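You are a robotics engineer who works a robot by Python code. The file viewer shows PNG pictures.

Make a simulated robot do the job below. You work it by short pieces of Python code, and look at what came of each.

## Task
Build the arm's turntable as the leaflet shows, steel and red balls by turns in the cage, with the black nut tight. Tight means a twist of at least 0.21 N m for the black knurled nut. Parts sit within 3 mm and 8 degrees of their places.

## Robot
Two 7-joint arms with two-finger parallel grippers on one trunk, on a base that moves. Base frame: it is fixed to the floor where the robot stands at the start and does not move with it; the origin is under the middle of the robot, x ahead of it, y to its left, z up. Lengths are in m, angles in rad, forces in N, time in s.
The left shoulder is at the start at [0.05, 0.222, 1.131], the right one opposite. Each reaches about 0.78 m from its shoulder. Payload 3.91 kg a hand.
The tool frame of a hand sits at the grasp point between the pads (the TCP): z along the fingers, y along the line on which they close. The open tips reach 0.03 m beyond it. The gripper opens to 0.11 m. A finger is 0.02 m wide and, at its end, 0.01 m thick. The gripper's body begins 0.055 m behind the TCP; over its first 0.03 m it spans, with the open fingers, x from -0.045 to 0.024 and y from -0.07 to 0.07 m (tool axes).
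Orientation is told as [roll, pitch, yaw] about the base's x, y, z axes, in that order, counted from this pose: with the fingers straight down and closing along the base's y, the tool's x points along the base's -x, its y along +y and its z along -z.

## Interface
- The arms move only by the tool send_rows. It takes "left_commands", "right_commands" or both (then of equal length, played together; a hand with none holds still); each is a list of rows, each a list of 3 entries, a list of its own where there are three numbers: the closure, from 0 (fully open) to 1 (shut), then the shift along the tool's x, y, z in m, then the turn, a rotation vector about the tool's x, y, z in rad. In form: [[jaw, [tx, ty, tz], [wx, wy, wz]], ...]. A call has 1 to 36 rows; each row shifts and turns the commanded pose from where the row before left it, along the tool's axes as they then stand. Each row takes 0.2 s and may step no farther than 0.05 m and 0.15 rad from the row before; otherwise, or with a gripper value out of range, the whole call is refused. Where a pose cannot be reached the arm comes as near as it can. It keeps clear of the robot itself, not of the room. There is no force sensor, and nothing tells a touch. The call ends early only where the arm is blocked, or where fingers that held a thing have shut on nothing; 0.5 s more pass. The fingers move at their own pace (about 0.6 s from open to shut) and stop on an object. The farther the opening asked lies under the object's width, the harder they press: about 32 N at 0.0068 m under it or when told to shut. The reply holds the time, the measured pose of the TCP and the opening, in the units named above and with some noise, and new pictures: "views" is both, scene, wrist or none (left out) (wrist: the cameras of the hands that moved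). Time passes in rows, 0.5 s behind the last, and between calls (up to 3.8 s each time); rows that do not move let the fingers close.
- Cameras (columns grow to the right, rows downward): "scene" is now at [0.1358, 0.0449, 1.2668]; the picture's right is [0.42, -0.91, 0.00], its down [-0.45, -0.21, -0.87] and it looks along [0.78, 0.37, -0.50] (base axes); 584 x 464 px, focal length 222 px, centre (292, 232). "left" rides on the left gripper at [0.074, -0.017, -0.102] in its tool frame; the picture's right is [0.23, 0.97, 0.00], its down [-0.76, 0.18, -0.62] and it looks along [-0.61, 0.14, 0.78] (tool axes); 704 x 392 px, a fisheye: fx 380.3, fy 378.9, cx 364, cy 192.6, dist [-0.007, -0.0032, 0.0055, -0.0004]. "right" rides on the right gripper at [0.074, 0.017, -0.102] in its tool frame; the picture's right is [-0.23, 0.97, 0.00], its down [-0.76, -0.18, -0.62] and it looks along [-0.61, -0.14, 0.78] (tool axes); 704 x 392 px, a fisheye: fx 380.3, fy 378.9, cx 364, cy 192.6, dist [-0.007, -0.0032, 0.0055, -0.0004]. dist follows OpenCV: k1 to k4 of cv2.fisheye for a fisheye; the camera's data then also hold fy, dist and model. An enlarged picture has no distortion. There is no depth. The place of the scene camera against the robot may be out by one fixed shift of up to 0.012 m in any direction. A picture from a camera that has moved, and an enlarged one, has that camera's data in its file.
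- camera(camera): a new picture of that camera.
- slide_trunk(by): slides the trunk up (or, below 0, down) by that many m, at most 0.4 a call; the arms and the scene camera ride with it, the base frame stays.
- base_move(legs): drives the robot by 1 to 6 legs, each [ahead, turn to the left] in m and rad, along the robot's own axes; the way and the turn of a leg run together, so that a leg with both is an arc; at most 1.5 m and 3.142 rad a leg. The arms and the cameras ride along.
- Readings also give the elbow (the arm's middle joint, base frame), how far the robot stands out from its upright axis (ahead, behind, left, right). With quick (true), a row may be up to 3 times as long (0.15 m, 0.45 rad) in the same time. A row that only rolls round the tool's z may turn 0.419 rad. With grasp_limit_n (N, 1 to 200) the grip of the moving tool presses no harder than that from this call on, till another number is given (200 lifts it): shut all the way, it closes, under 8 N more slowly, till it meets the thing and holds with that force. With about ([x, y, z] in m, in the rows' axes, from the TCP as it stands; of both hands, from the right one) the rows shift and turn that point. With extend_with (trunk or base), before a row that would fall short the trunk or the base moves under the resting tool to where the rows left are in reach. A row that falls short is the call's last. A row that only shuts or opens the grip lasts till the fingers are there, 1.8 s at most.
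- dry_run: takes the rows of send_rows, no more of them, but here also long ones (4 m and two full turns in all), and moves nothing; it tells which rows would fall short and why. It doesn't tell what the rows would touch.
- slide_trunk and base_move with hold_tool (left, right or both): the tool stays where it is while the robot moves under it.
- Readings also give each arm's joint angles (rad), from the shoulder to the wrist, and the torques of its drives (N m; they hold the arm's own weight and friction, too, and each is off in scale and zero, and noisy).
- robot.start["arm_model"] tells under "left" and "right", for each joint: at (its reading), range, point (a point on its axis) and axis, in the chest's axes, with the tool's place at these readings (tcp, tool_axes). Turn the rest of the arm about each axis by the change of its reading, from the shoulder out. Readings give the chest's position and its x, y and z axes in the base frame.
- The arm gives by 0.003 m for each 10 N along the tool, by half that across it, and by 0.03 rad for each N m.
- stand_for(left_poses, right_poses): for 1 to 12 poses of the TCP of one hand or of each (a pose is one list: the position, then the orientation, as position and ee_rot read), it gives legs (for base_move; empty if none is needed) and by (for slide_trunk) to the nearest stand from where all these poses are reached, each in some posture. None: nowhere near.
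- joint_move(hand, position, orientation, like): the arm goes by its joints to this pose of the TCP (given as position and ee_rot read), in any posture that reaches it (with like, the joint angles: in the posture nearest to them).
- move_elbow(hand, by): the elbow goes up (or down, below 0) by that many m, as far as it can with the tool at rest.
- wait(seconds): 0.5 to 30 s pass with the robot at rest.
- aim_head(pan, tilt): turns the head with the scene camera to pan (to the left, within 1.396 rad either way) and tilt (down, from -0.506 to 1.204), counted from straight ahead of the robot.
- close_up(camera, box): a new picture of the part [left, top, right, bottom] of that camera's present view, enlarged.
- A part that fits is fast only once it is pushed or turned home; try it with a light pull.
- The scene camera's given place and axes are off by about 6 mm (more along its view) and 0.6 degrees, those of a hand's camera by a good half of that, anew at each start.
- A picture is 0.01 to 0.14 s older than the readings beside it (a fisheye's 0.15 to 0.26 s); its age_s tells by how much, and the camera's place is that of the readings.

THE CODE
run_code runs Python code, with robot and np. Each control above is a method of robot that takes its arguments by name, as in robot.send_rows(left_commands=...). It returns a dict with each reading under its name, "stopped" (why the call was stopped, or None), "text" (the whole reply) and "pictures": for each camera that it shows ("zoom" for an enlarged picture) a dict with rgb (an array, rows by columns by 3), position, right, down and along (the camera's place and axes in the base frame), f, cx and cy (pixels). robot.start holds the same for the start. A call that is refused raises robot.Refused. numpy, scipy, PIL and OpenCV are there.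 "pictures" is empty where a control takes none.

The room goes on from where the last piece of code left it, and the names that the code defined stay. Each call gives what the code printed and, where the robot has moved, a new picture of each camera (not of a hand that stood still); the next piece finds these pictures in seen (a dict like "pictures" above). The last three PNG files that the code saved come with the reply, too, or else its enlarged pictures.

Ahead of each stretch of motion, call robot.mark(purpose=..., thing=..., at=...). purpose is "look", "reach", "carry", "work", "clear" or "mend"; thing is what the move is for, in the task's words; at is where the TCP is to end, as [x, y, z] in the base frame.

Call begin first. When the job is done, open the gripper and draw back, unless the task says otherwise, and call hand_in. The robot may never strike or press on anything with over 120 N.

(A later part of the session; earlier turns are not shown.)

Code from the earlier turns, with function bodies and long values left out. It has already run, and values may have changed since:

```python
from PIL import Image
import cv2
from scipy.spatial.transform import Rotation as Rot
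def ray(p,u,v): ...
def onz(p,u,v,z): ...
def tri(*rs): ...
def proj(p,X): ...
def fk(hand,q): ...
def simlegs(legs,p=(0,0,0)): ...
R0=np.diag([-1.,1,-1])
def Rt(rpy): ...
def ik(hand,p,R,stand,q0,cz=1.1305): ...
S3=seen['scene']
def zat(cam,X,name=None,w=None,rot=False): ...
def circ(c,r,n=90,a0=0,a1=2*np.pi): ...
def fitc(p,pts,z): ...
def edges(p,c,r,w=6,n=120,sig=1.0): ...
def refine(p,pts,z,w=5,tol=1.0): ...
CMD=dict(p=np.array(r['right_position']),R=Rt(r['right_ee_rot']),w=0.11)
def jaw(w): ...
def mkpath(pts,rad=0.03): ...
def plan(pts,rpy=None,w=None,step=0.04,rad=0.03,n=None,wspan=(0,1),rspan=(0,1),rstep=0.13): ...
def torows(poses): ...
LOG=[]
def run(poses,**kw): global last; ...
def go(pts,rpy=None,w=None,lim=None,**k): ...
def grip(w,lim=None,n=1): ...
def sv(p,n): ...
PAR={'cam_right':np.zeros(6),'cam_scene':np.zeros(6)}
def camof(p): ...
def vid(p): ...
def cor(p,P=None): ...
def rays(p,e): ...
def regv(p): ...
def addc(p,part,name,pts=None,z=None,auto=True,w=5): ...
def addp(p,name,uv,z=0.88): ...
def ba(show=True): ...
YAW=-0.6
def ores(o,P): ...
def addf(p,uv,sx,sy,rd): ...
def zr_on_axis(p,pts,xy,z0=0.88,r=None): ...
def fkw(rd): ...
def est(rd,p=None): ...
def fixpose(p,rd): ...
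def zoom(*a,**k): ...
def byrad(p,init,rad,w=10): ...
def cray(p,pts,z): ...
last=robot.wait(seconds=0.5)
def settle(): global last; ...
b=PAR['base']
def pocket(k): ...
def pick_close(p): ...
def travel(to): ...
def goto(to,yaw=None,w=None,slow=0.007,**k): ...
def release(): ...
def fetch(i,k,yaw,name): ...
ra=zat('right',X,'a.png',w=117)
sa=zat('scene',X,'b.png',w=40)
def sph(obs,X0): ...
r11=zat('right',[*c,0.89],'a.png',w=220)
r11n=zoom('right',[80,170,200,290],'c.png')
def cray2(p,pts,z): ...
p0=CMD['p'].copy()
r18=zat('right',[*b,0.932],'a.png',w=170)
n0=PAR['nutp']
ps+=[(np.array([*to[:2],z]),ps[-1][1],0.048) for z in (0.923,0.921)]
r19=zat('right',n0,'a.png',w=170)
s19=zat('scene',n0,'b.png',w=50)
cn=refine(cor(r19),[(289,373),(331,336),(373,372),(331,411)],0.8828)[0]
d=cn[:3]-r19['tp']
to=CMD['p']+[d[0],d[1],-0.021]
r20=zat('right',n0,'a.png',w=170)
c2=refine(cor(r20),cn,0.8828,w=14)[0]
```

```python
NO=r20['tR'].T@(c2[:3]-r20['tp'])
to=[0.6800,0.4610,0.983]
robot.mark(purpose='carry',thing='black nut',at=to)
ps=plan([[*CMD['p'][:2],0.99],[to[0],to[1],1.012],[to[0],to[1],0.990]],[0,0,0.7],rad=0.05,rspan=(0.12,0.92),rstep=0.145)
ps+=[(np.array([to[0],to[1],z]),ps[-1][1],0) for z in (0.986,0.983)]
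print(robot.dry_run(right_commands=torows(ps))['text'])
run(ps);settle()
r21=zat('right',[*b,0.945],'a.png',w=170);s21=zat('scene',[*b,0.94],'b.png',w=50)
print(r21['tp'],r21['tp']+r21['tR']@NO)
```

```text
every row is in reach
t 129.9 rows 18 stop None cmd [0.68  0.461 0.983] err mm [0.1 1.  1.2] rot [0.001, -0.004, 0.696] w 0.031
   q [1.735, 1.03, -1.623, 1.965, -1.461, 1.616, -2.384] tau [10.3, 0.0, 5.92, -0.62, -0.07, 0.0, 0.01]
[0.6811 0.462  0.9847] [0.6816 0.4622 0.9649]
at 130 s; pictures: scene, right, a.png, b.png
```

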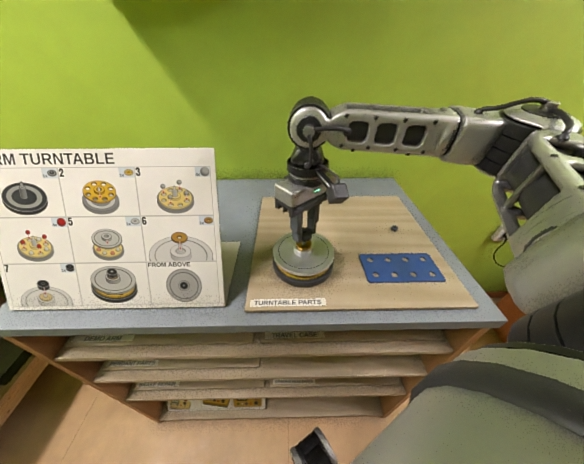

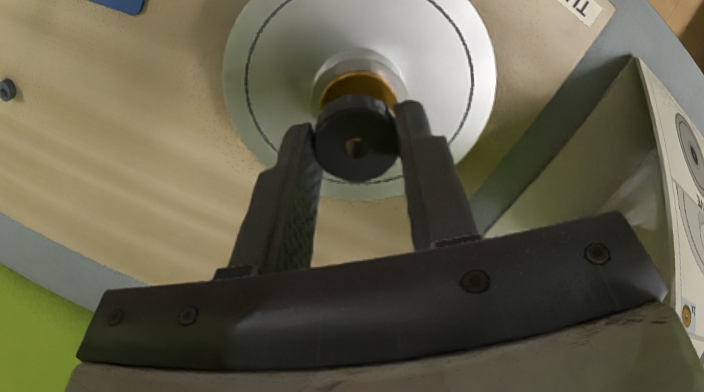

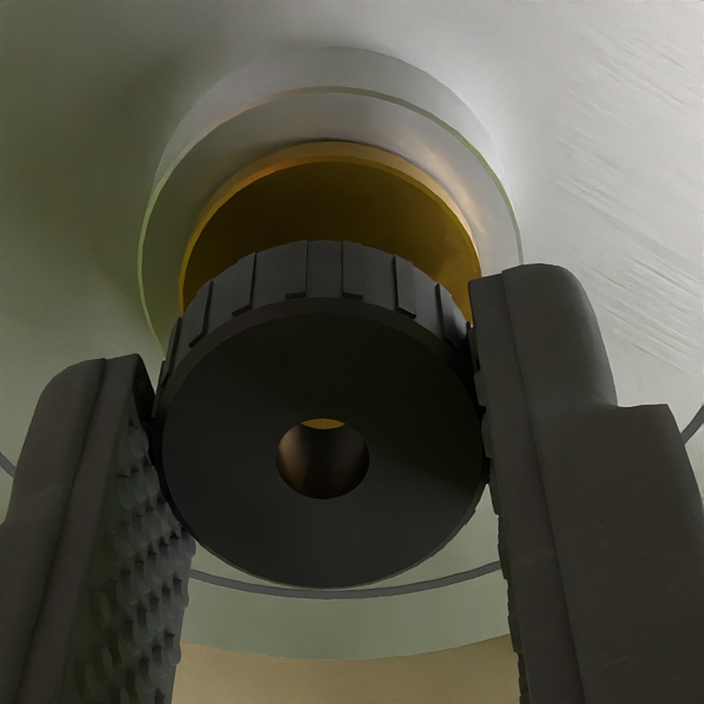

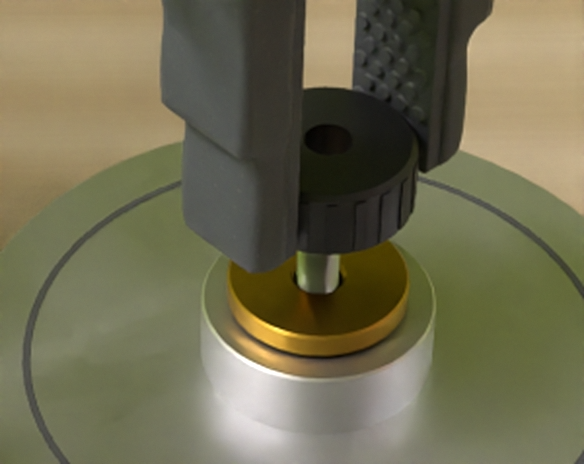

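```python
H=tri(ray(cor(r21),323,458),ray(cor(s21),327,139))
Hb=tri(cray(r21,[(143,270),(330,92),(516,255),(200,143)],0.927),cray(s21,[(202,298),(318,380),(436,298),(235,357)],0.927))
W=tri(cray(r21,[(184,290),(330,160),(472,275),(230,198)],0.931),cray(s21,[(230,275),(318,337),(408,275),(255,320)],0.931))
print(H,Hb,W,sep='\n');print(Hb[0]-H[0],W[0]-H[0])
full=fixpose(robot.camera(camera='right')['pictures']['right'],last)
print('leaflet corner',onz(cor(full),634,56,0.863),onz(cor(full),480,232,0.863))
# swing of the camera housing
sF=robot.camera(camera='scene')['pictures']['scene'];q=cor(sF)
o,dd=ray(q,214,148);print('leaf top',o+dd*(0.622-o[1])/dd[1])
for uv in ((252,222),(255,231)):
    X=onz(q,*uv,0.9255+0.11);print('housing r',np.linalg.norm(X[:2]-[0.6338,0.4586]))
rows=[[1,[0,0,0],[0,0,0.4]]]*13
print(robot.dry_run(right_commands=rows)['text'])
```

```text
(array([0.6813, 0.4618, 0.9646]), [0.00049966206879212, 0.00049966206879207])
(array([0.6813, 0.4623, 0.926 ]), [0.0005701812184592614, 0.0005701812184592827])
(array([0.6815, 0.4625, 0.9317]), [0.0005762046484420286, 0.000576204648441785])
[ 0.      0.0004 -0.0386] [ 0.0002  0.0007 -0.0329]
leaflet corner [0.5773 0.625  0.863 ] [0.7658 0.6169 0.863 ]
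leaf top [0.7222 0.622  1.1247]
housing r 0.09803776168770771
housing r 0.09631068469338948
every row is in reach
at 130 s; pictures: scene
```

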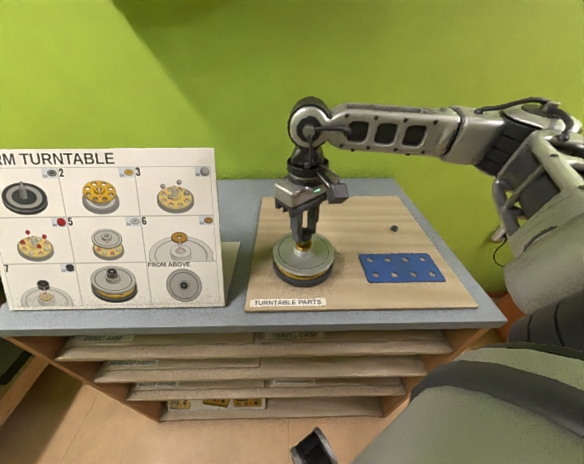

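```python
p0=CMD['p'].copy();to=p0+[0,0.0004,-0.008]
robot.mark(purpose='carry',thing='black nut',at=[float(v) for v in to])
go([p0+[0,0.0004,-0.002],to],n=4);settle()
r22=zat('right',[*b,0.945],'a.png',w=170);s22=zat('scene',[*b,0.94],'b.png',w=50)
print(r22['tp'],last['right_joint torques'])
```

```text
t 131.5 rows 4 stop None cmd [0.68   0.4614 0.975 ] err mm [0.3 1.7 1.6] rot [0.003, -0.004, 0.696] w 0.031
   q [1.719, 1.031, -1.63, 1.969, -1.475, 1.6, -2.384] tau [10.4, -0.87, 5.79, -0.67, -0.12, 0.09, 0.08]
[0.6809 0.4624 0.9765] [10.4, -0.53, 5.98, -0.76, -0.06, 0.04, 0.05]
at 132 s; pictures: scene, right, a.png, b.png
```

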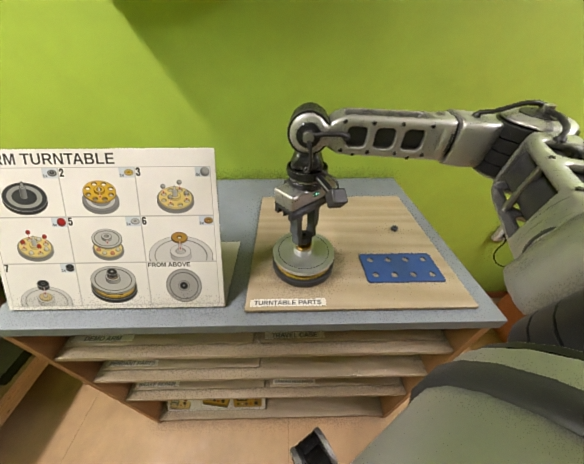

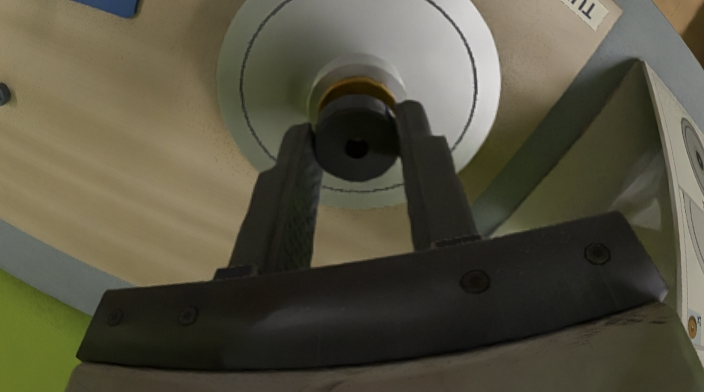

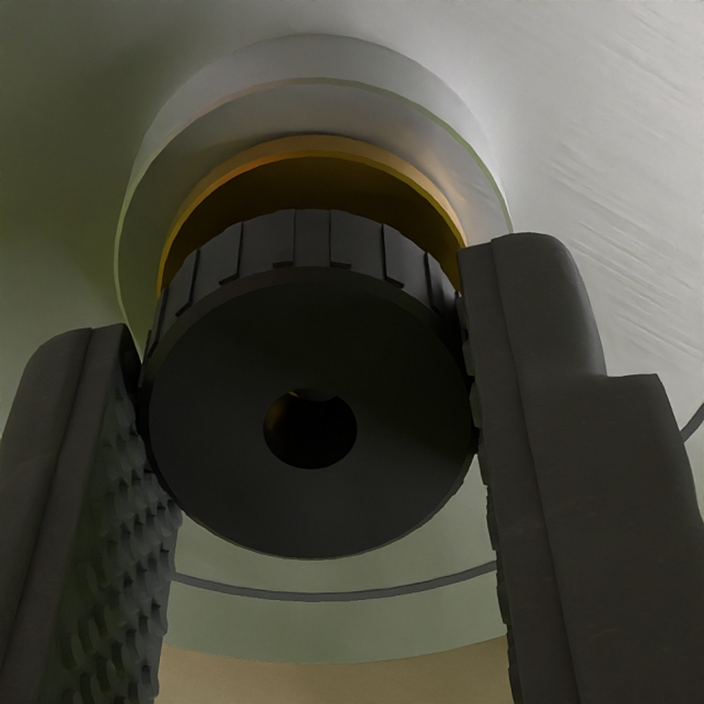

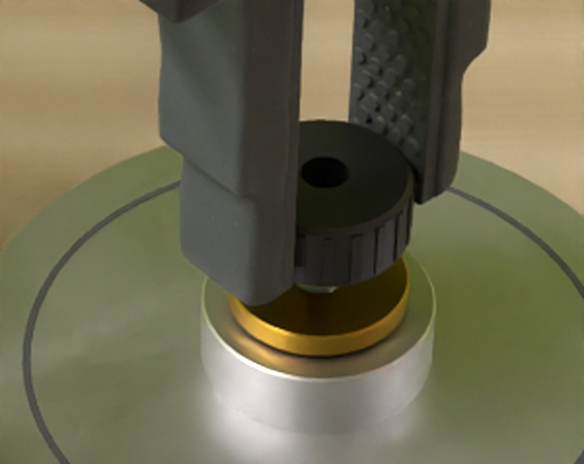

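```python
TAU0=np.array([10.4,-0.6,5.9,-0.7,-0.05,0.04,0.05])
def force(rd):
    p,R,pts,ax=fk('right',rd['right_joint angles']);C=np.array(rd['chest axes']).T
    J=np.cross(ax,p+R@[0,0,0.027]-pts)@C.T;W=1/np.array([.3,.4,.2,.25,.05,.05,.05])
    return -np.linalg.lstsq(J*W[:,None],(np.array(rd['right_joint torques'])-TAU0)*W,rcond=None)[0]
robot.mark(purpose='work',thing='black nut',at=[0.68,0.4614,0.966])
for i in range(5):
    go([CMD['p']-[0,0,0.0028]],n=1);F=force(last);print('   F',F.round(1),'tp',est(last)[0])
    if F[2]>3: break
settle();print(force(last))
r23=zat('right',[*b,0.945],'a.png',w=170);s23=zat('scene',[*b,0.94],'b.png',w=50)
```

```text
t 132.5 rows 1 stop None cmd [0.68   0.4614 0.9722] err mm [-0.2  0.6  1.6] rot [0.003, -0.004, 0.696] w 0.031
   q [1.712, 1.031, -1.634, 1.969, -1.482, 1.595, -2.382] tau [10.42, 0.13, 5.99, -0.39, -0.09, -0.02, 0.07]
   F [-0.2 -0.2 -0. ] tp [0.6811 0.4622 0.9735]
t 133.1 rows 1 stop None cmd [0.68   0.4614 0.9694] err mm [0.7 2.1 1.1] rot [0.003, -0.004, 0.696] w 0.031
   q [1.707, 1.031, -1.635, 1.97, -1.487, 1.588, -2.382] tau [9.98, 0.14, 5.89, -0.88, -0.24, 0.11, 0.04]
   F [-0.8  0.4  0.6] tp [0.6811 0.4632 0.9712]
t 133.6 rows 1 stop None cmd [0.68   0.4614 0.9666] err mm [0.7 2.  3.9] rot [0.002, -0.005, 0.694] w 0.031
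   q [1.705, 1.033, -1.634, 1.972, -1.489, 1.587, -2.382] tau [8.14, 0.53, 4.05, -0.72, -0.04, 0.31, 0.02]
   F [0.1 1.3 5.7] tp [0.6801 0.4629 0.9703]
[-0.2555  1.7327  5.6315]
at 134 s; pictures: scene, right, a.png, b.png
```

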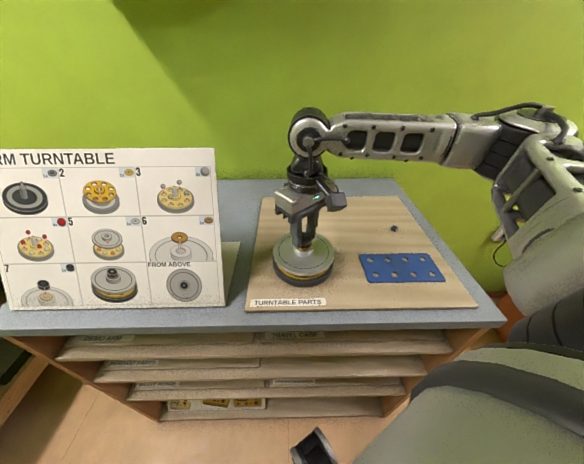

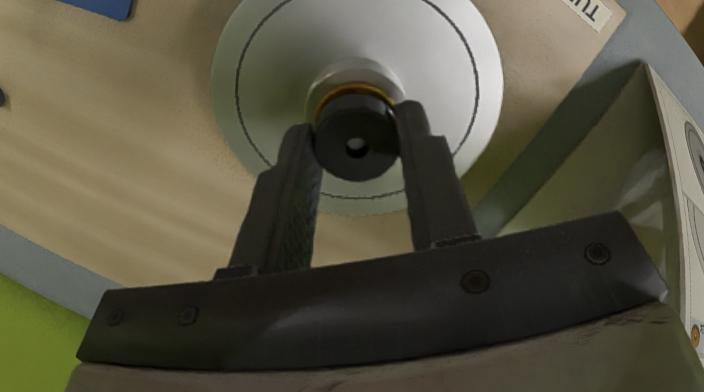

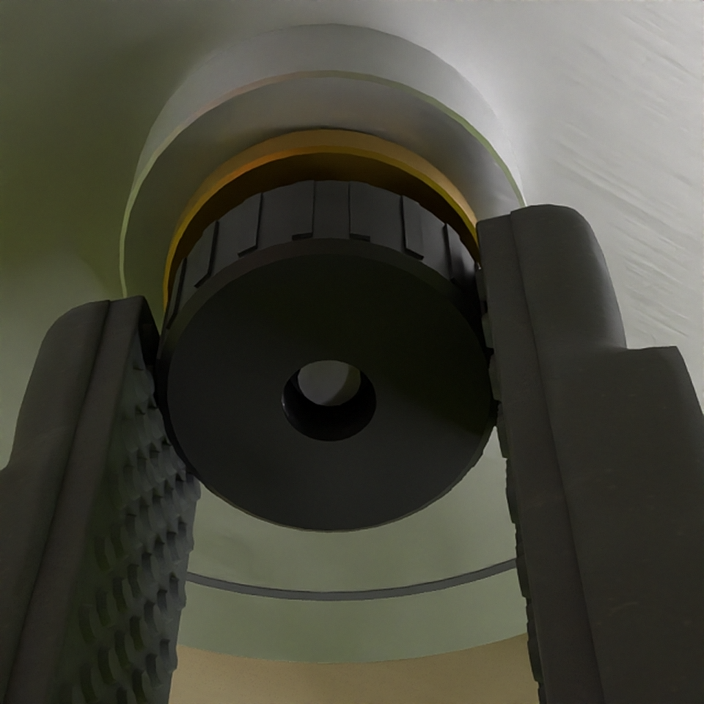

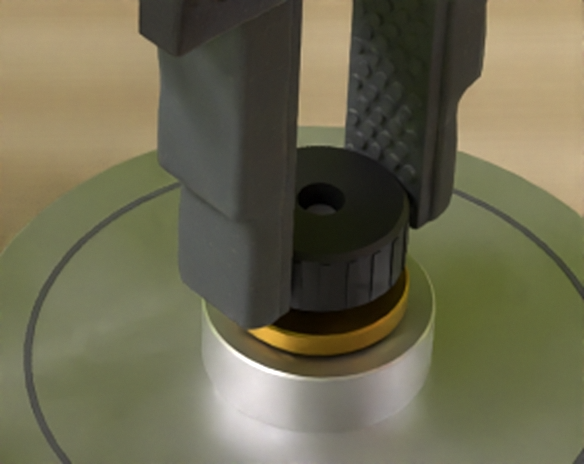

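```python
def roll(a,step=0.41,w=None,lim=None):
    global last
    n=int(np.ceil(abs(a)/step-1e-9));w=CMD['w'] if w is None else w
    last=robot.send_rows(right_commands=[[jaw(w),[0,0,0],[0,0,a/n]]]*n,**({} if lim is None else dict(grasp_limit_n=lim)))
    CMD.update(R=CMD['R']@Rot.from_rotvec([0,0,a]).as_matrix(),w=w)
    print('t',last['t'],'stop',last['stopped'],'tp',est(last)[0],'rot',last['right_ee_rot'],'cmdyaw',round(Rot.from_matrix(CMD['R']@R0).as_euler('xyz')[2],3),'w',last['right_grip_width'])
    print('   q',last['right_joint angles'],'tau',last['right_joint torques'],'F',force(last).round(1))
    if last['stopped']: print(last['text']);raise RuntimeError('stopped')
    return last
robot.mark(purpose='work',thing='black nut',at=[0.68,0.4614,0.9666])
roll(2.4)
s24a=zat('scene',[*b,0.94],'c.png',w=50)
if abs(last['right_joint torques'][6]-0.05)<0.2: roll(2.8)
r24=zat('right',[*b,0.945],'a.png',w=170);s24=zat('scene',[*b,0.94],'b.png',w=50)
```

```text
t 135.7 stop None tp [0.6796 0.4624 0.9699] rot [0.004, -0.004, -1.693] cmdyaw -1.7 w 0.031
   q [1.716, 1.028, -1.649, 1.969, -1.485, 1.588, 0.009] tau [8.96, 0.2, 4.95, -1.16, -0.47, -0.12, 0.12] F [-2.  -0.5  4.5]
t 137.5 stop None tp [0.6794 0.462  0.9679] rot [-0.005, -0.001, 1.789] cmdyaw 1.783 w 0.031
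   q [1.763, 1.028, -1.716, 1.976, -1.475, 1.55, 2.81] tau [9.08, 0.35, 4.52, -0.87, -0.02, 0.56, 0.11] F [0.3 2.4 3. ]
at 137 s; pictures: scene, right, c.png, a.png, b.png
```

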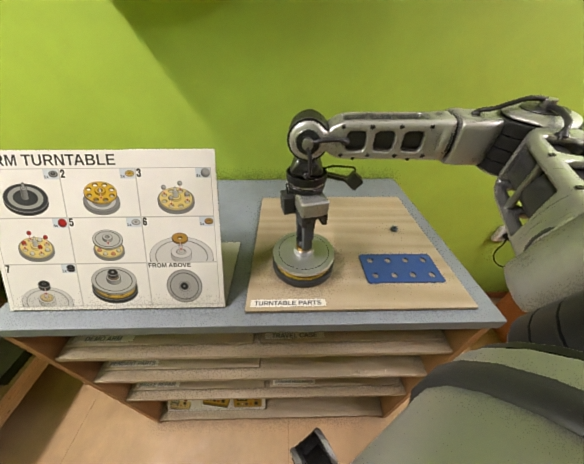

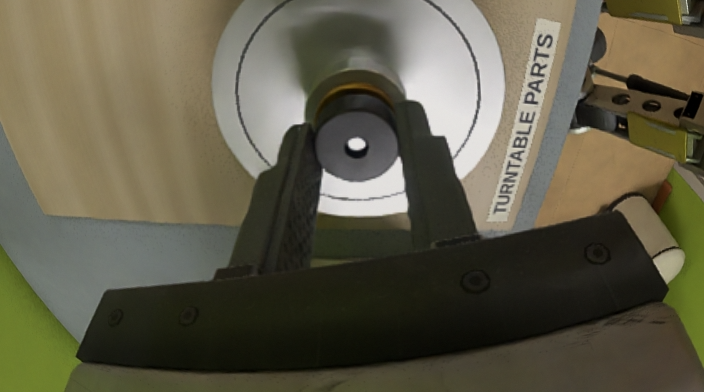

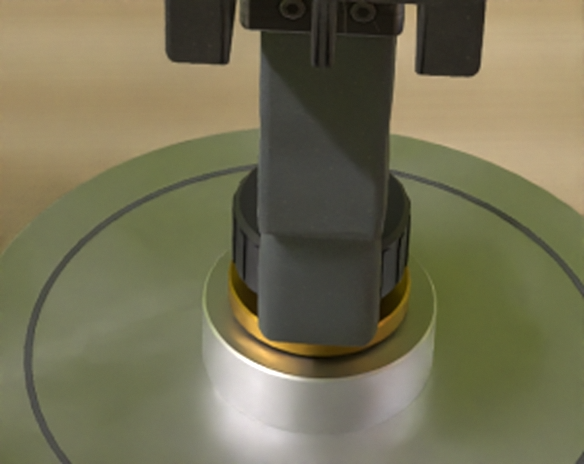

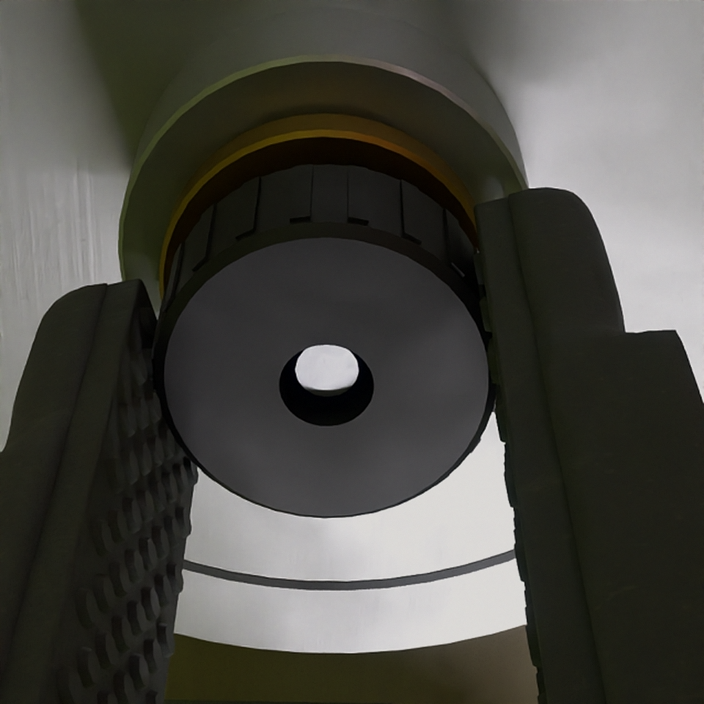

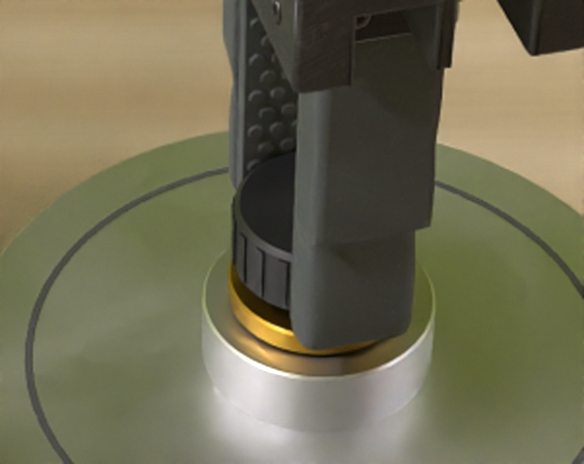

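```python
settle();print(last['text'])
r24=zat('right',[*b,0.945],None,w=170);s24=zat('scene',[*b,0.94],'b.png',w=50)
def enh(p,c,h=110,k=3):
    im=p['rgb'][int(c[1])-h:int(c[1])+h,int(c[0])-h:int(c[0])+h].astype(float)/255
    return cv2.resize((255*im**0.45).astype(np.uint8),None,fx=k,fy=k,interpolation=cv2.INTER_CUBIC)
def nutstate(p):
    q=cor(p);X=p['tp']+p['tR']@NO
    h,e=refine(q,np.r_[X,0.0044],X[2],w=10)
    wz,n=byrad(p,np.r_[X[:2],0.9315,0.0166],0.0166,w=12)
    return h,len(e),proj(q,h[:3])[0],wz-h[:3],n
a1,a2=nutstate(r23),nutstate(r24);print(a1,a2,sep='\n')
Image.fromarray(np.hstack([enh(r23,a1[2],70,5),enh(r24,a2[2],70,5)])).save('a.png')
Image.fromarray(np.hstack([enh(r23,a1[2]-[0,250],110,3),enh(r24,a2[2]-[0,250],110,3)])).save('c.png')
```

```text
t: 138.0
left_position: [0.3204, 0.8645, 1.1392]
left_ee_rot: [-0.003, -0.001, 0.52]
left_grip_width: 0.11
left_joint angles: [-0.138, 2.059, 0.686, 2.145, -0.878, 1.693, -2.314]
left_joint torques: [6.18, 7.39, 2.46, -3.37, 0.04, -0.07, 0.0]
left_elbow: [0.0445, 0.9348, 1.2834]
right_position: [0.6791, 0.4627, 0.9684]
right_ee_rot: [-0.005, -0.001, 1.789]
right_grip_width: 0.0311
right_joint angles: [1.763, 1.028, -1.714, 1.976, -1.473, 1.55, 2.81]
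right_joint torques: [9.13, 0.26, 4.33, -0.72, -0.18, 0.5, 0.07]
right_elbow: [0.6267, 0.1799, 1.1652]
trunk travel left (down, up): [-0.373, 0.109]
robot x, y, heading: [0.206, 0.4731, 0.525]
stands out: [0.465, 0.293, 0.552, 0.531]
chest position: [0.206, 0.4754, 1.132]
chest axes: [[0.8687, 0.4953, 0.0001], [-0.4953, 0.8687, -0.0004], [-0.0003, 0.0003, 1.0]]
head pan, tilt: [-0.55, 0.702]
(array([0.6807, 0.4631, 0.9504, 0.0044]), 106, array([328.6346, 401.1874]), array([ 0.0002, -0.0002, -0.0187]), 62)
(array([0.6795, 0.4628, 0.9487, 0.0044]), 112, array([326.6468, 386.6445]), array([ 0.0004, -0.0002, -0.0181]), 63)
at 138 s; pictures: scene, b.png, a.png, c.png
```

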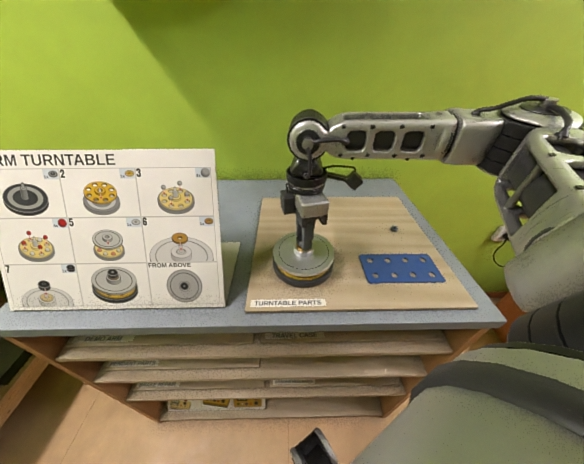

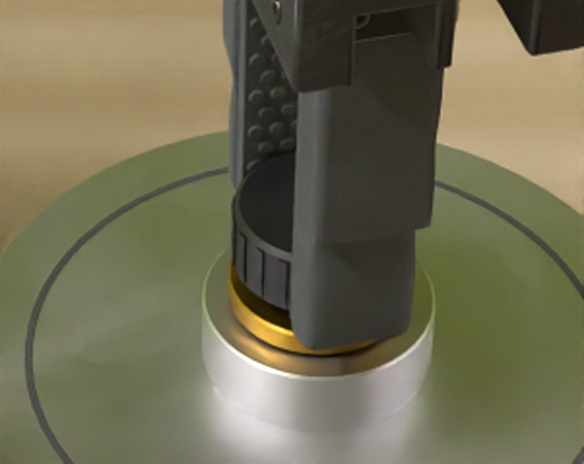

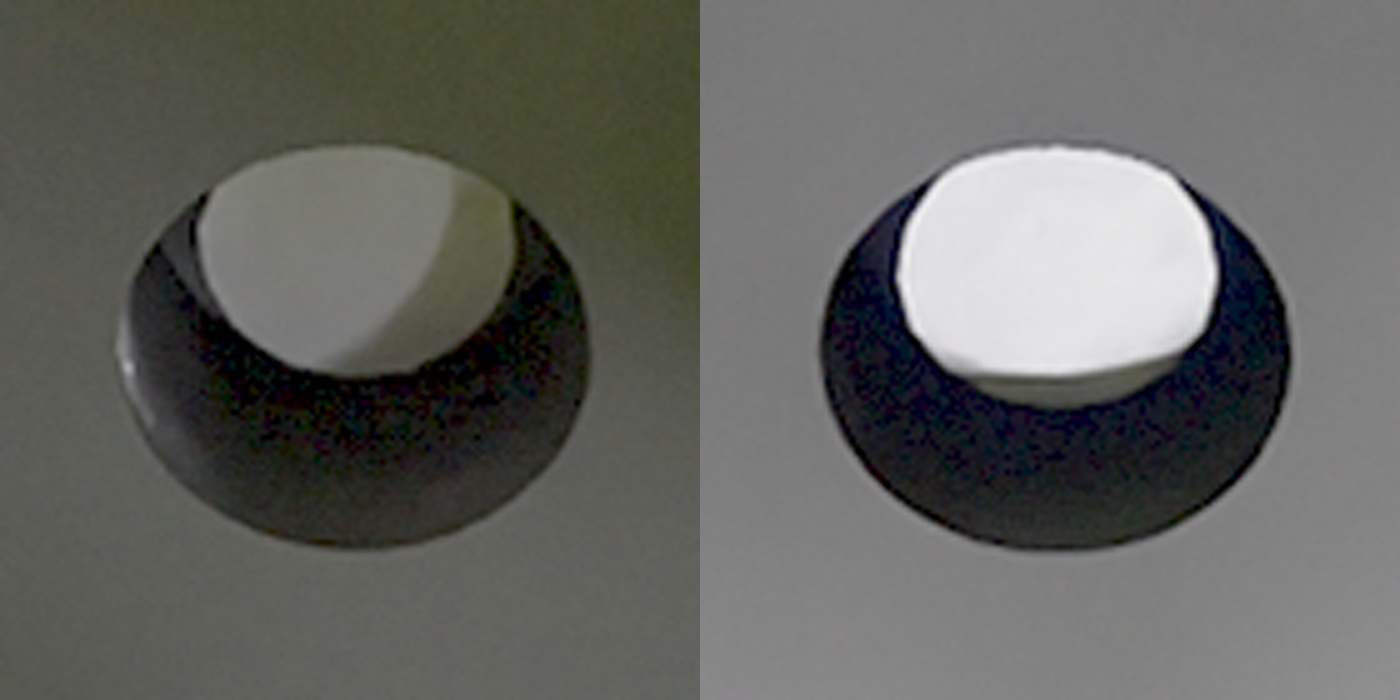

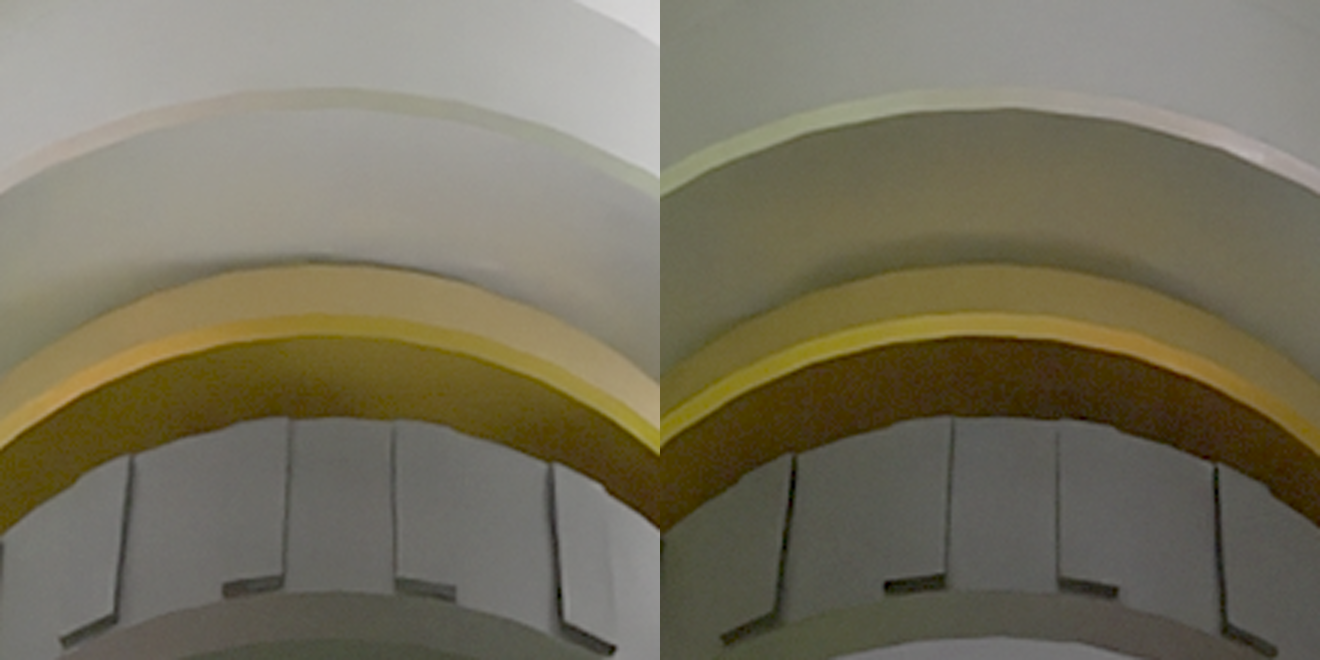

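```python
def windback(dxy=(0,0),dz=-0.0011,lim=20,qto=-2.88):
    global last
    a=qto-last['right_joint angles'][6];a1=a+0.12;n=int(np.ceil(abs(a1)/0.415));j=jaw(0.043)
    Rm=CMD['R']@Rot.from_rotvec([0,0,a1]).as_matrix();d=np.array([dxy[0],dxy[1],dz])
    rows=[[j,[0,0,0],[0,0,0]]]+[[j,[0,0,0],[0,0,a1/n]]]*n+[[j,[float(v) for v in Rm.T@d],[0,0,-0.12]],[1.0,[0,0,0],[0,0,0]]]
    last=robot.send_rows(right_commands=rows,grasp_limit_n=lim)
    CMD.update(p=CMD['p']+d,R=CMD['R']@Rot.from_rotvec([0,0,a]).as_matrix(),w=0)
    print('back t',last['t'],'stop',last['stopped'],'tp',est(last)[0],'w',last['right_grip_width'],'q7',last['right_joint angles'][6],'tau',last['right_joint torques'],'F',force(last).round(1))
    if last['stopped']: print(last['text']);raise RuntimeError('stopped')
def look():
    global ra,sa
    ra=zat('right',[*b,0.945],None,w=170);sa=zat('scene',[*b,0.93],'b.png',w=80)
    Image.fromarray((255*(ra['rgb']/255.)**0.55).astype(np.uint8)).save('a.png')
    try: print(nutstate(ra))
    except Exception as e: print(e)
robot.mark(purpose='work',thing='black nut',at=[0.6795,0.4616,0.9658])
windback((-0.0005,0.0003),-0.0008);roll(5.74);look()
```

```text
back t 142.7 stop None tp [0.68   0.4628 0.9676] w 0.0312 q7 -2.873 tau [10.51, -0.3, 5.9, -0.23, 0.02, -0.16, 0.07] F [ 0.3 -0.9  0.2]
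t 146.4 stop None tp [0.6804 0.4623 0.965 ] rot [0.0, 0.0, 1.734] cmdyaw 1.733 w 0.0311
   q [1.772, 1.03, -1.73, 1.976, -1.471, 1.541, 2.861] tau [12.77, -0.48, 7.64, -0.81, 0.01, 0.25, -0.03] F [ 0.4  0.9 -6.9]
(array([0.6803, 0.4643, 0.9453, 0.003 ]), 120, array([331.9168, 388.0318]), array([ 0.0003, -0.0008, -0.0141]), 59)
at 146 s; pictures: scene, right, b.png, a.png
```

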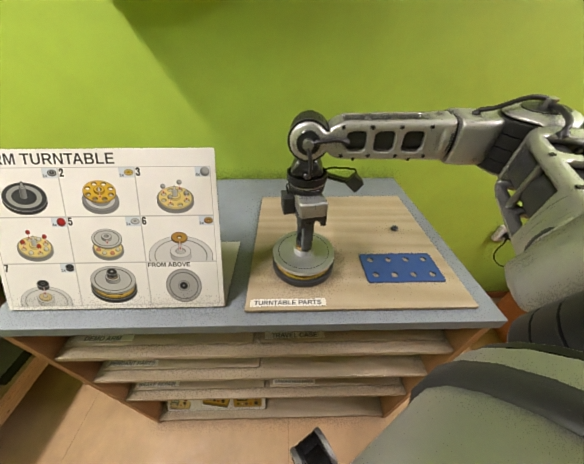

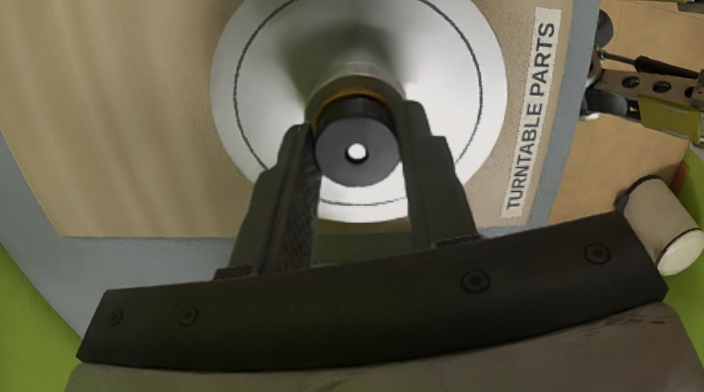

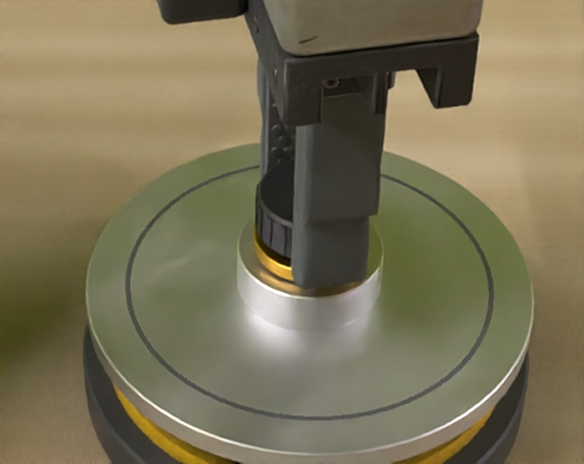

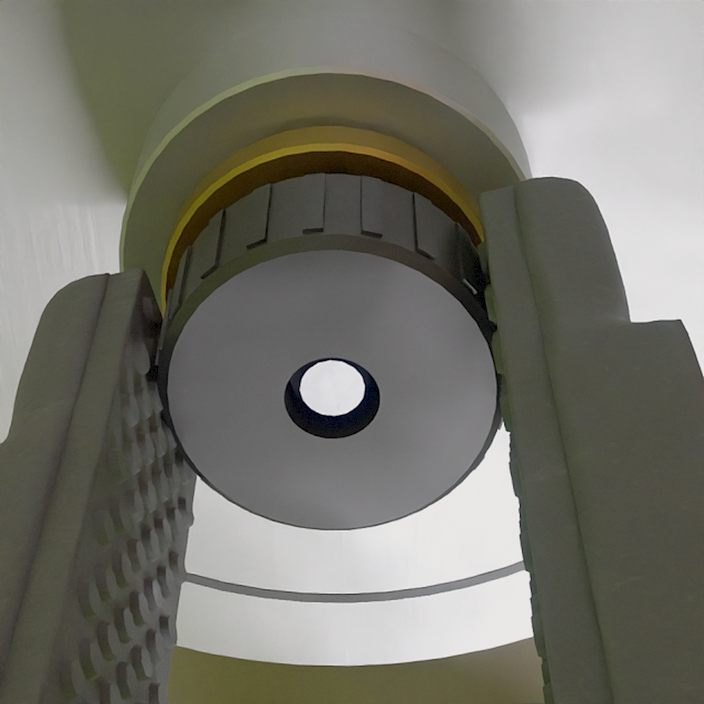

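```python
robot.mark(purpose='work',thing='black nut',at=[0.6795,0.4616,0.9648])
windback((0,0),-0.0002);roll(5.74);look()
Image.open('a.png').save('c.png')
assert abs(last['right_joint torques'][6]-0.05)<0.2
windback((0,0),-0.001);roll(5.74);look()
```

```text
back t 151.6 stop None tp [0.6791 0.4623 0.9678] w 0.0311 q7 -2.873 tau [9.24, -0.17, 5.35, -0.53, -0.09, -0.12, 0.02] F [-0.2 -0.7  2.9]
t 154.9 stop None tp [0.68  0.462 0.966] rot [0.0, 0.001, 1.733] cmdyaw 1.734 w 0.0311
   q [1.761, 1.028, -1.717, 1.974, -1.475, 1.548, 2.864] tau [10.21, -0.23, 6.25, -0.85, -0.05, 0.07, 0.12] F [-0.   0.1 -0.6]
(array([0.68  , 0.464 , 0.9462, 0.0045]), 120, array([331.3752, 391.7475]), array([ 0.0003, -0.0012, -0.014 ]), 58)
back t 159.2 stop None tp [0.681  0.4623 0.9653] w 0.0312 q7 -2.882 tau [10.75, -0.12, 5.96, -0.38, 0.05, 0.07, 0.06] F [ 0.5  0.1 -0.7]
t 162.5 stop None tp [0.6792 0.4628 0.9649] rot [0.002, 0.001, 1.743] cmdyaw 1.738 w 0.0311
   q [1.745, 1.026, -1.705, 1.974, -1.482, 1.55, 2.857] tau [11.27, -0.59, 6.78, -0.98, -0.03, 0.19, 0.0] F [ 0.1  0.7 -3.2]
(array([0.6794, 0.4642, 0.9452, 0.0045]), 120, array([331.3484, 381.123 ]), array([ 0.0003, -0.0012, -0.0128]), 56)
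at 162 s; pictures: scene, c.png, b.png, a.png
```

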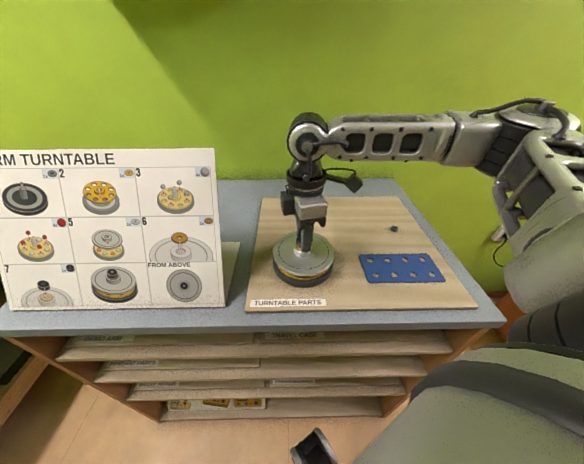

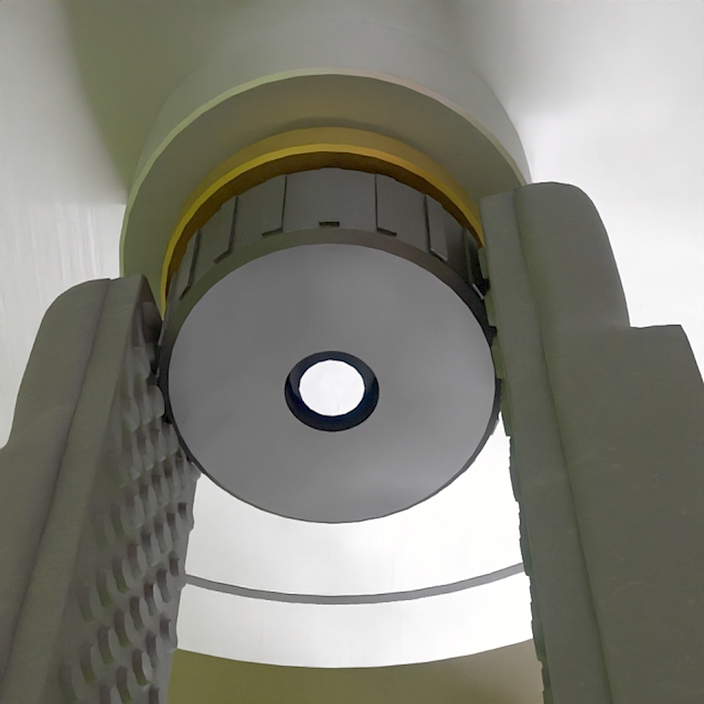

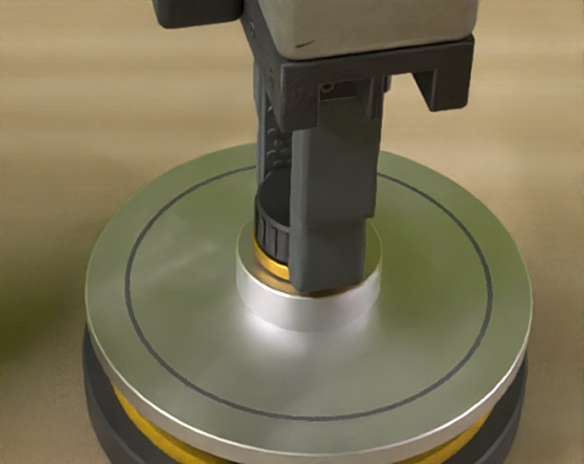

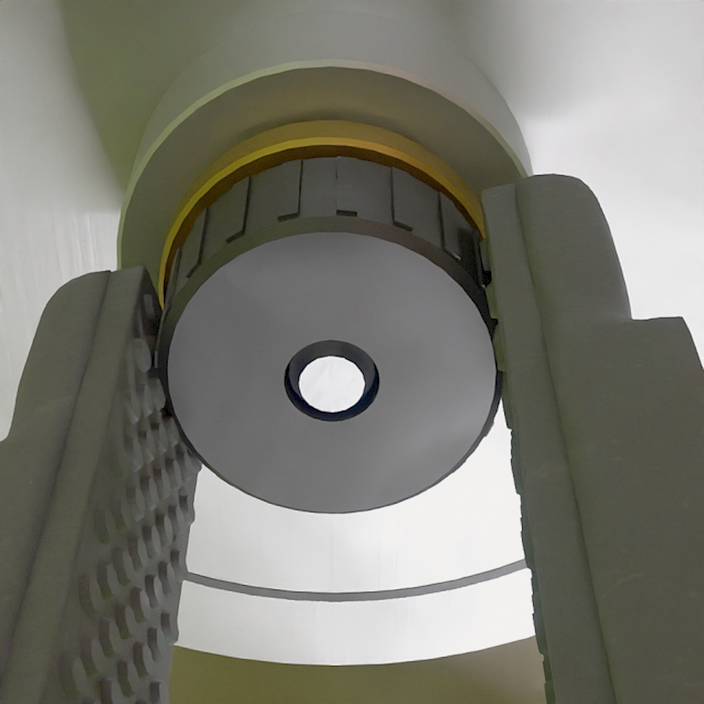

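```python
robot.mark(purpose='work',thing='black nut',at=[0.6795,0.4616,0.9634])
windback((0,0),-0.0012,lim=11)
for a in (1.64,1.64,1.23,1.23):
    roll(a)
    if abs(last['right_joint torques'][6]-0.05)>0.14: break
look()
```

```text
back t 167.9 stop None tp [0.6791 0.4621 0.9651] w 0.0313 q7 -2.878 tau [10.4, -0.13, 5.89, -0.52, 0.01, 0.05, 0.06] F [ 0.3  0.1 -0.1]
t 169.2 stop None tp [0.6792 0.4634 0.9637] rot [-0.002, 0.0, -0.448] cmdyaw -0.448 w 0.0313
   q [1.682, 1.031, -1.628, 1.974, -1.503, 1.585, -1.234] tau [10.19, 0.2, 6.14, -0.58, 0.0, 0.03, 0.09] F [ 0.2 -0.  -0.3]
t 170.5 stop None tp [0.6798 0.4623 0.964 ] rot [0.0, 0.002, -2.077] cmdyaw -2.088 w 0.0313
   q [1.702, 1.031, -1.655, 1.974, -1.497, 1.569, 0.394] tau [10.41, -0.65, 5.87, -0.89, 0.01, 0.11, 0.22] F [ 0.3  0.3 -0.2]
(array([0.6784, 0.4605, 0.9443, 0.0045]), 107, array([327.6851, 378.5061]), array([ 0.0002, -0.0003, -0.0155]), 47)
at 171 s; pictures: scene, right, b.png, a.png
```

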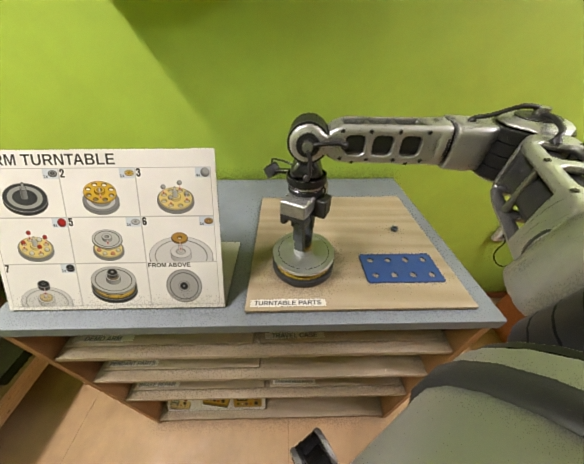

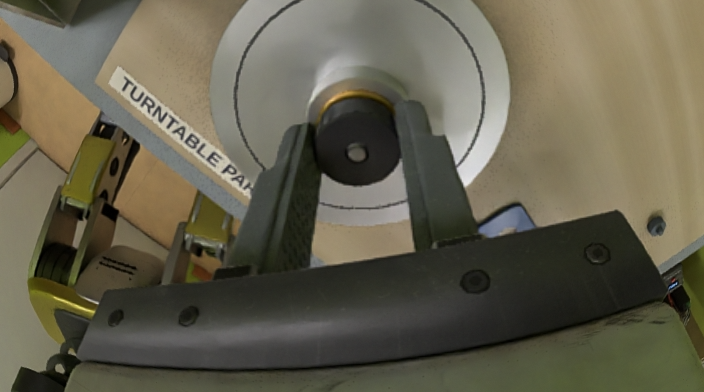

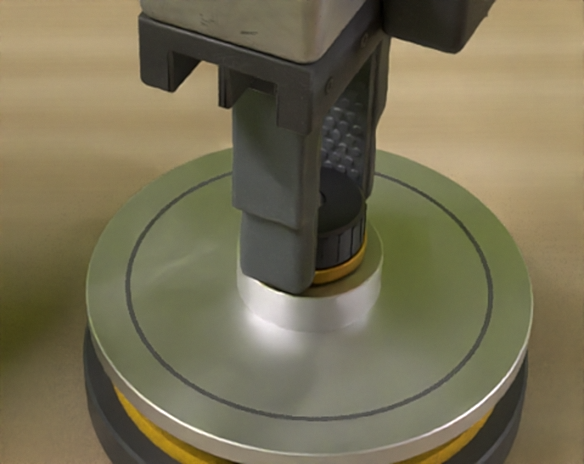

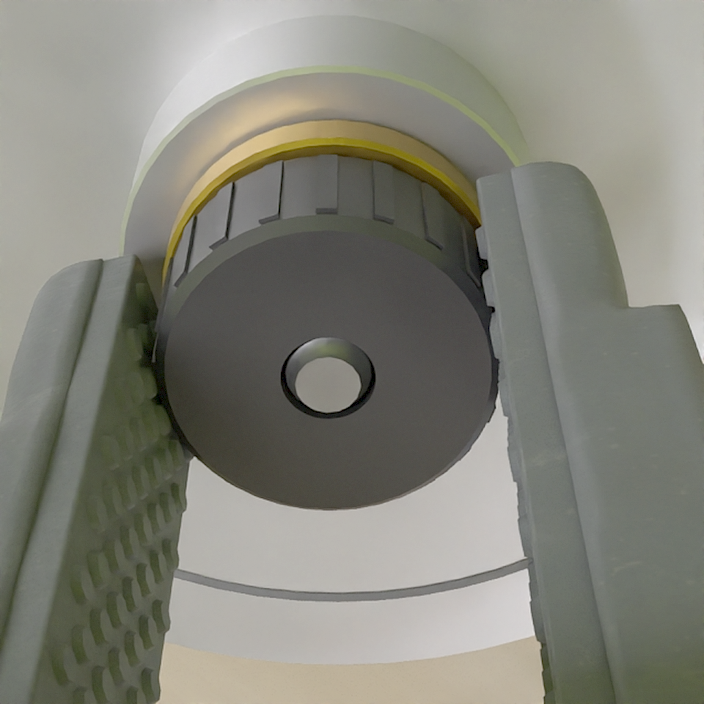

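```python
def tq(n=3):
    v=[last['right_joint torques'][6]]
    for i in range(n): settle();v.append(last['right_joint torques'][6])
    print('tau7',v,round(np.mean(v),3),'q7',last['right_joint angles'][6],'yaw',last['right_ee_rot'][2]);return np.mean(v)
print('free zero',np.mean([l[1]['right_joint torques'][6] for l in LOG]),np.std([l[1]['right_joint torques'][6] for l in LOG]))
tq(2);look();Image.open('a.png').save('c.png')
robot.mark(purpose='work',thing='black nut',at=[0.6795,0.4616,0.9634])
roll(0.15,step=0.05,lim=22);tq(2);look()
```

```text
free zero 0.05171875000000001 0.027644771629324414
tau7 [0.22, 0.13, 0.13] 0.16 q7 0.396 yaw -2.077
(array([0.6783, 0.4605, 0.9443, 0.0045]), 108, array([327.301 , 378.8107]), array([ 0.0003, -0.0003, -0.0153]), 48)
t 172.4 stop None tp [0.6802 0.4627 0.9635] rot [0.0, 0.001, -2.225] cmdyaw -2.238 w 0.0309
   q [1.717, 1.03, -1.677, 1.974, -1.494, 1.559, 0.545] tau [10.61, 0.06, 5.86, -0.5, 0.1, 0.0, 0.22] F [ 0.6 -0.2 -0.3]
tau7 [0.22, 0.16, 0.15] 0.177 q7 0.545 yaw -2.227
(array([0.6784, 0.4608, 0.9438, 0.0045]), 111, array([338.9042, 374.1648]), array([ 0.0008,  0.0002, -0.0136]), 46)
at 173 s; pictures: scene, right, c.png, b.png, a.png
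```

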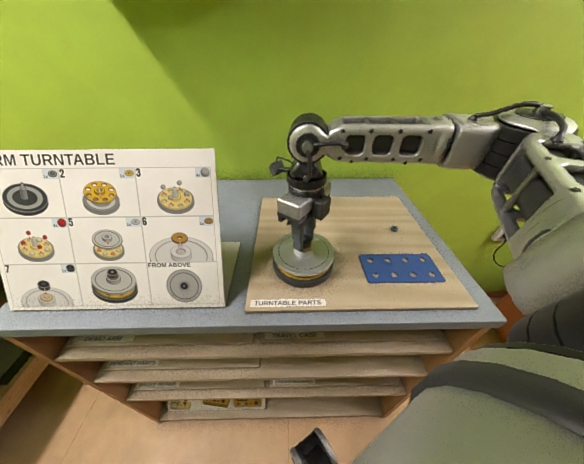

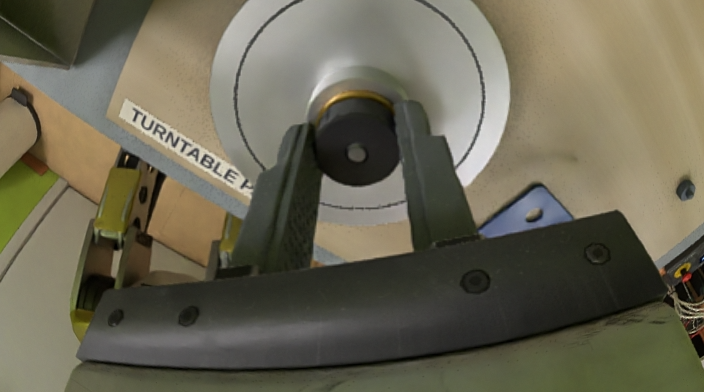

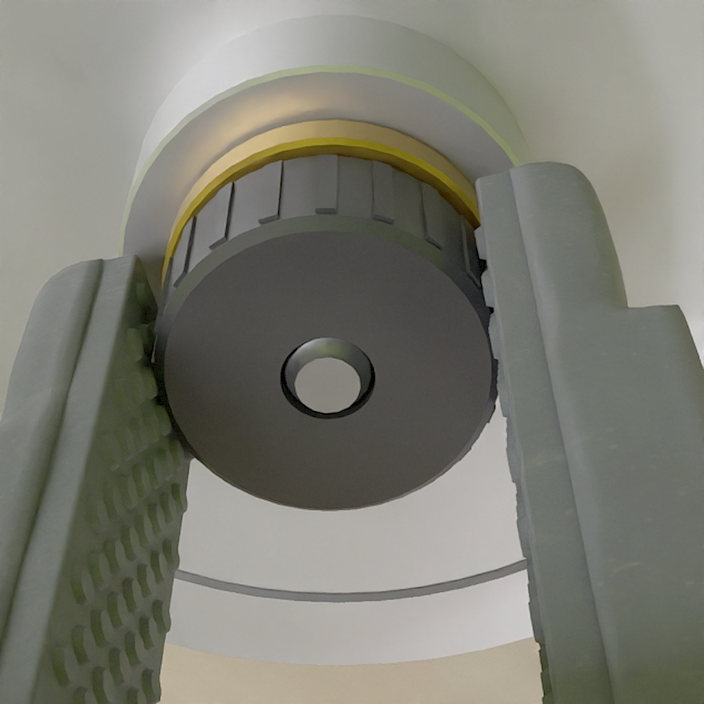

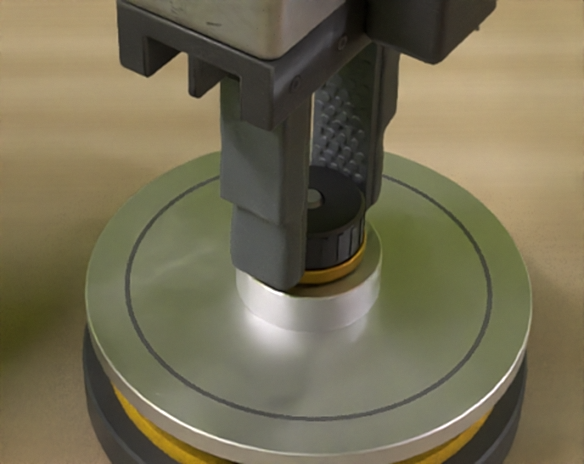

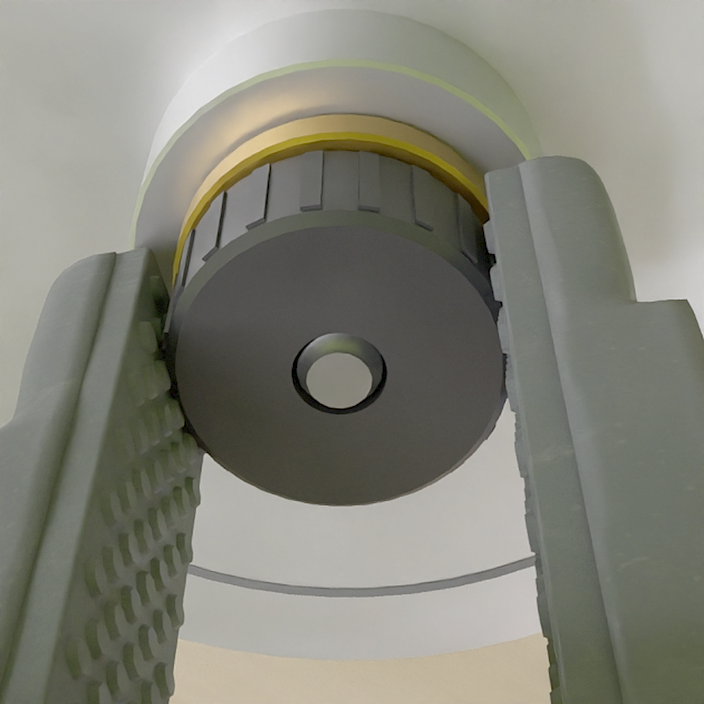

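```python
Image.open('a.png').save('c.png')
robot.mark(purpose='work',thing='black nut',at=[0.6795,0.4616,0.9634])
roll(0.15,step=0.05);tq(2);look()
```

```text
t 174.2 stop None tp [0.6803 0.4629 0.9639] rot [0.001, 0.002, -2.373] cmdyaw -2.388 w 0.0304
   q [1.716, 1.03, -1.674, 1.974, -1.494, 1.56, 0.689] tau [10.22, -0.26, 6.28, -0.73, 0.05, 0.07, 0.33] F [ 0.4  0.1 -0.8]
tau7 [0.33, 0.36, 0.26] 0.317 q7 0.696 yaw -2.379
(array([0.6783, 0.4617, 0.9443, 0.0045]), 107, array([328.3907, 370.418 ]), array([ 0.0034,  0.0018, -0.0065]), 33)
at 175 s; pictures: scene, right, c.png, b.png, a.png
```

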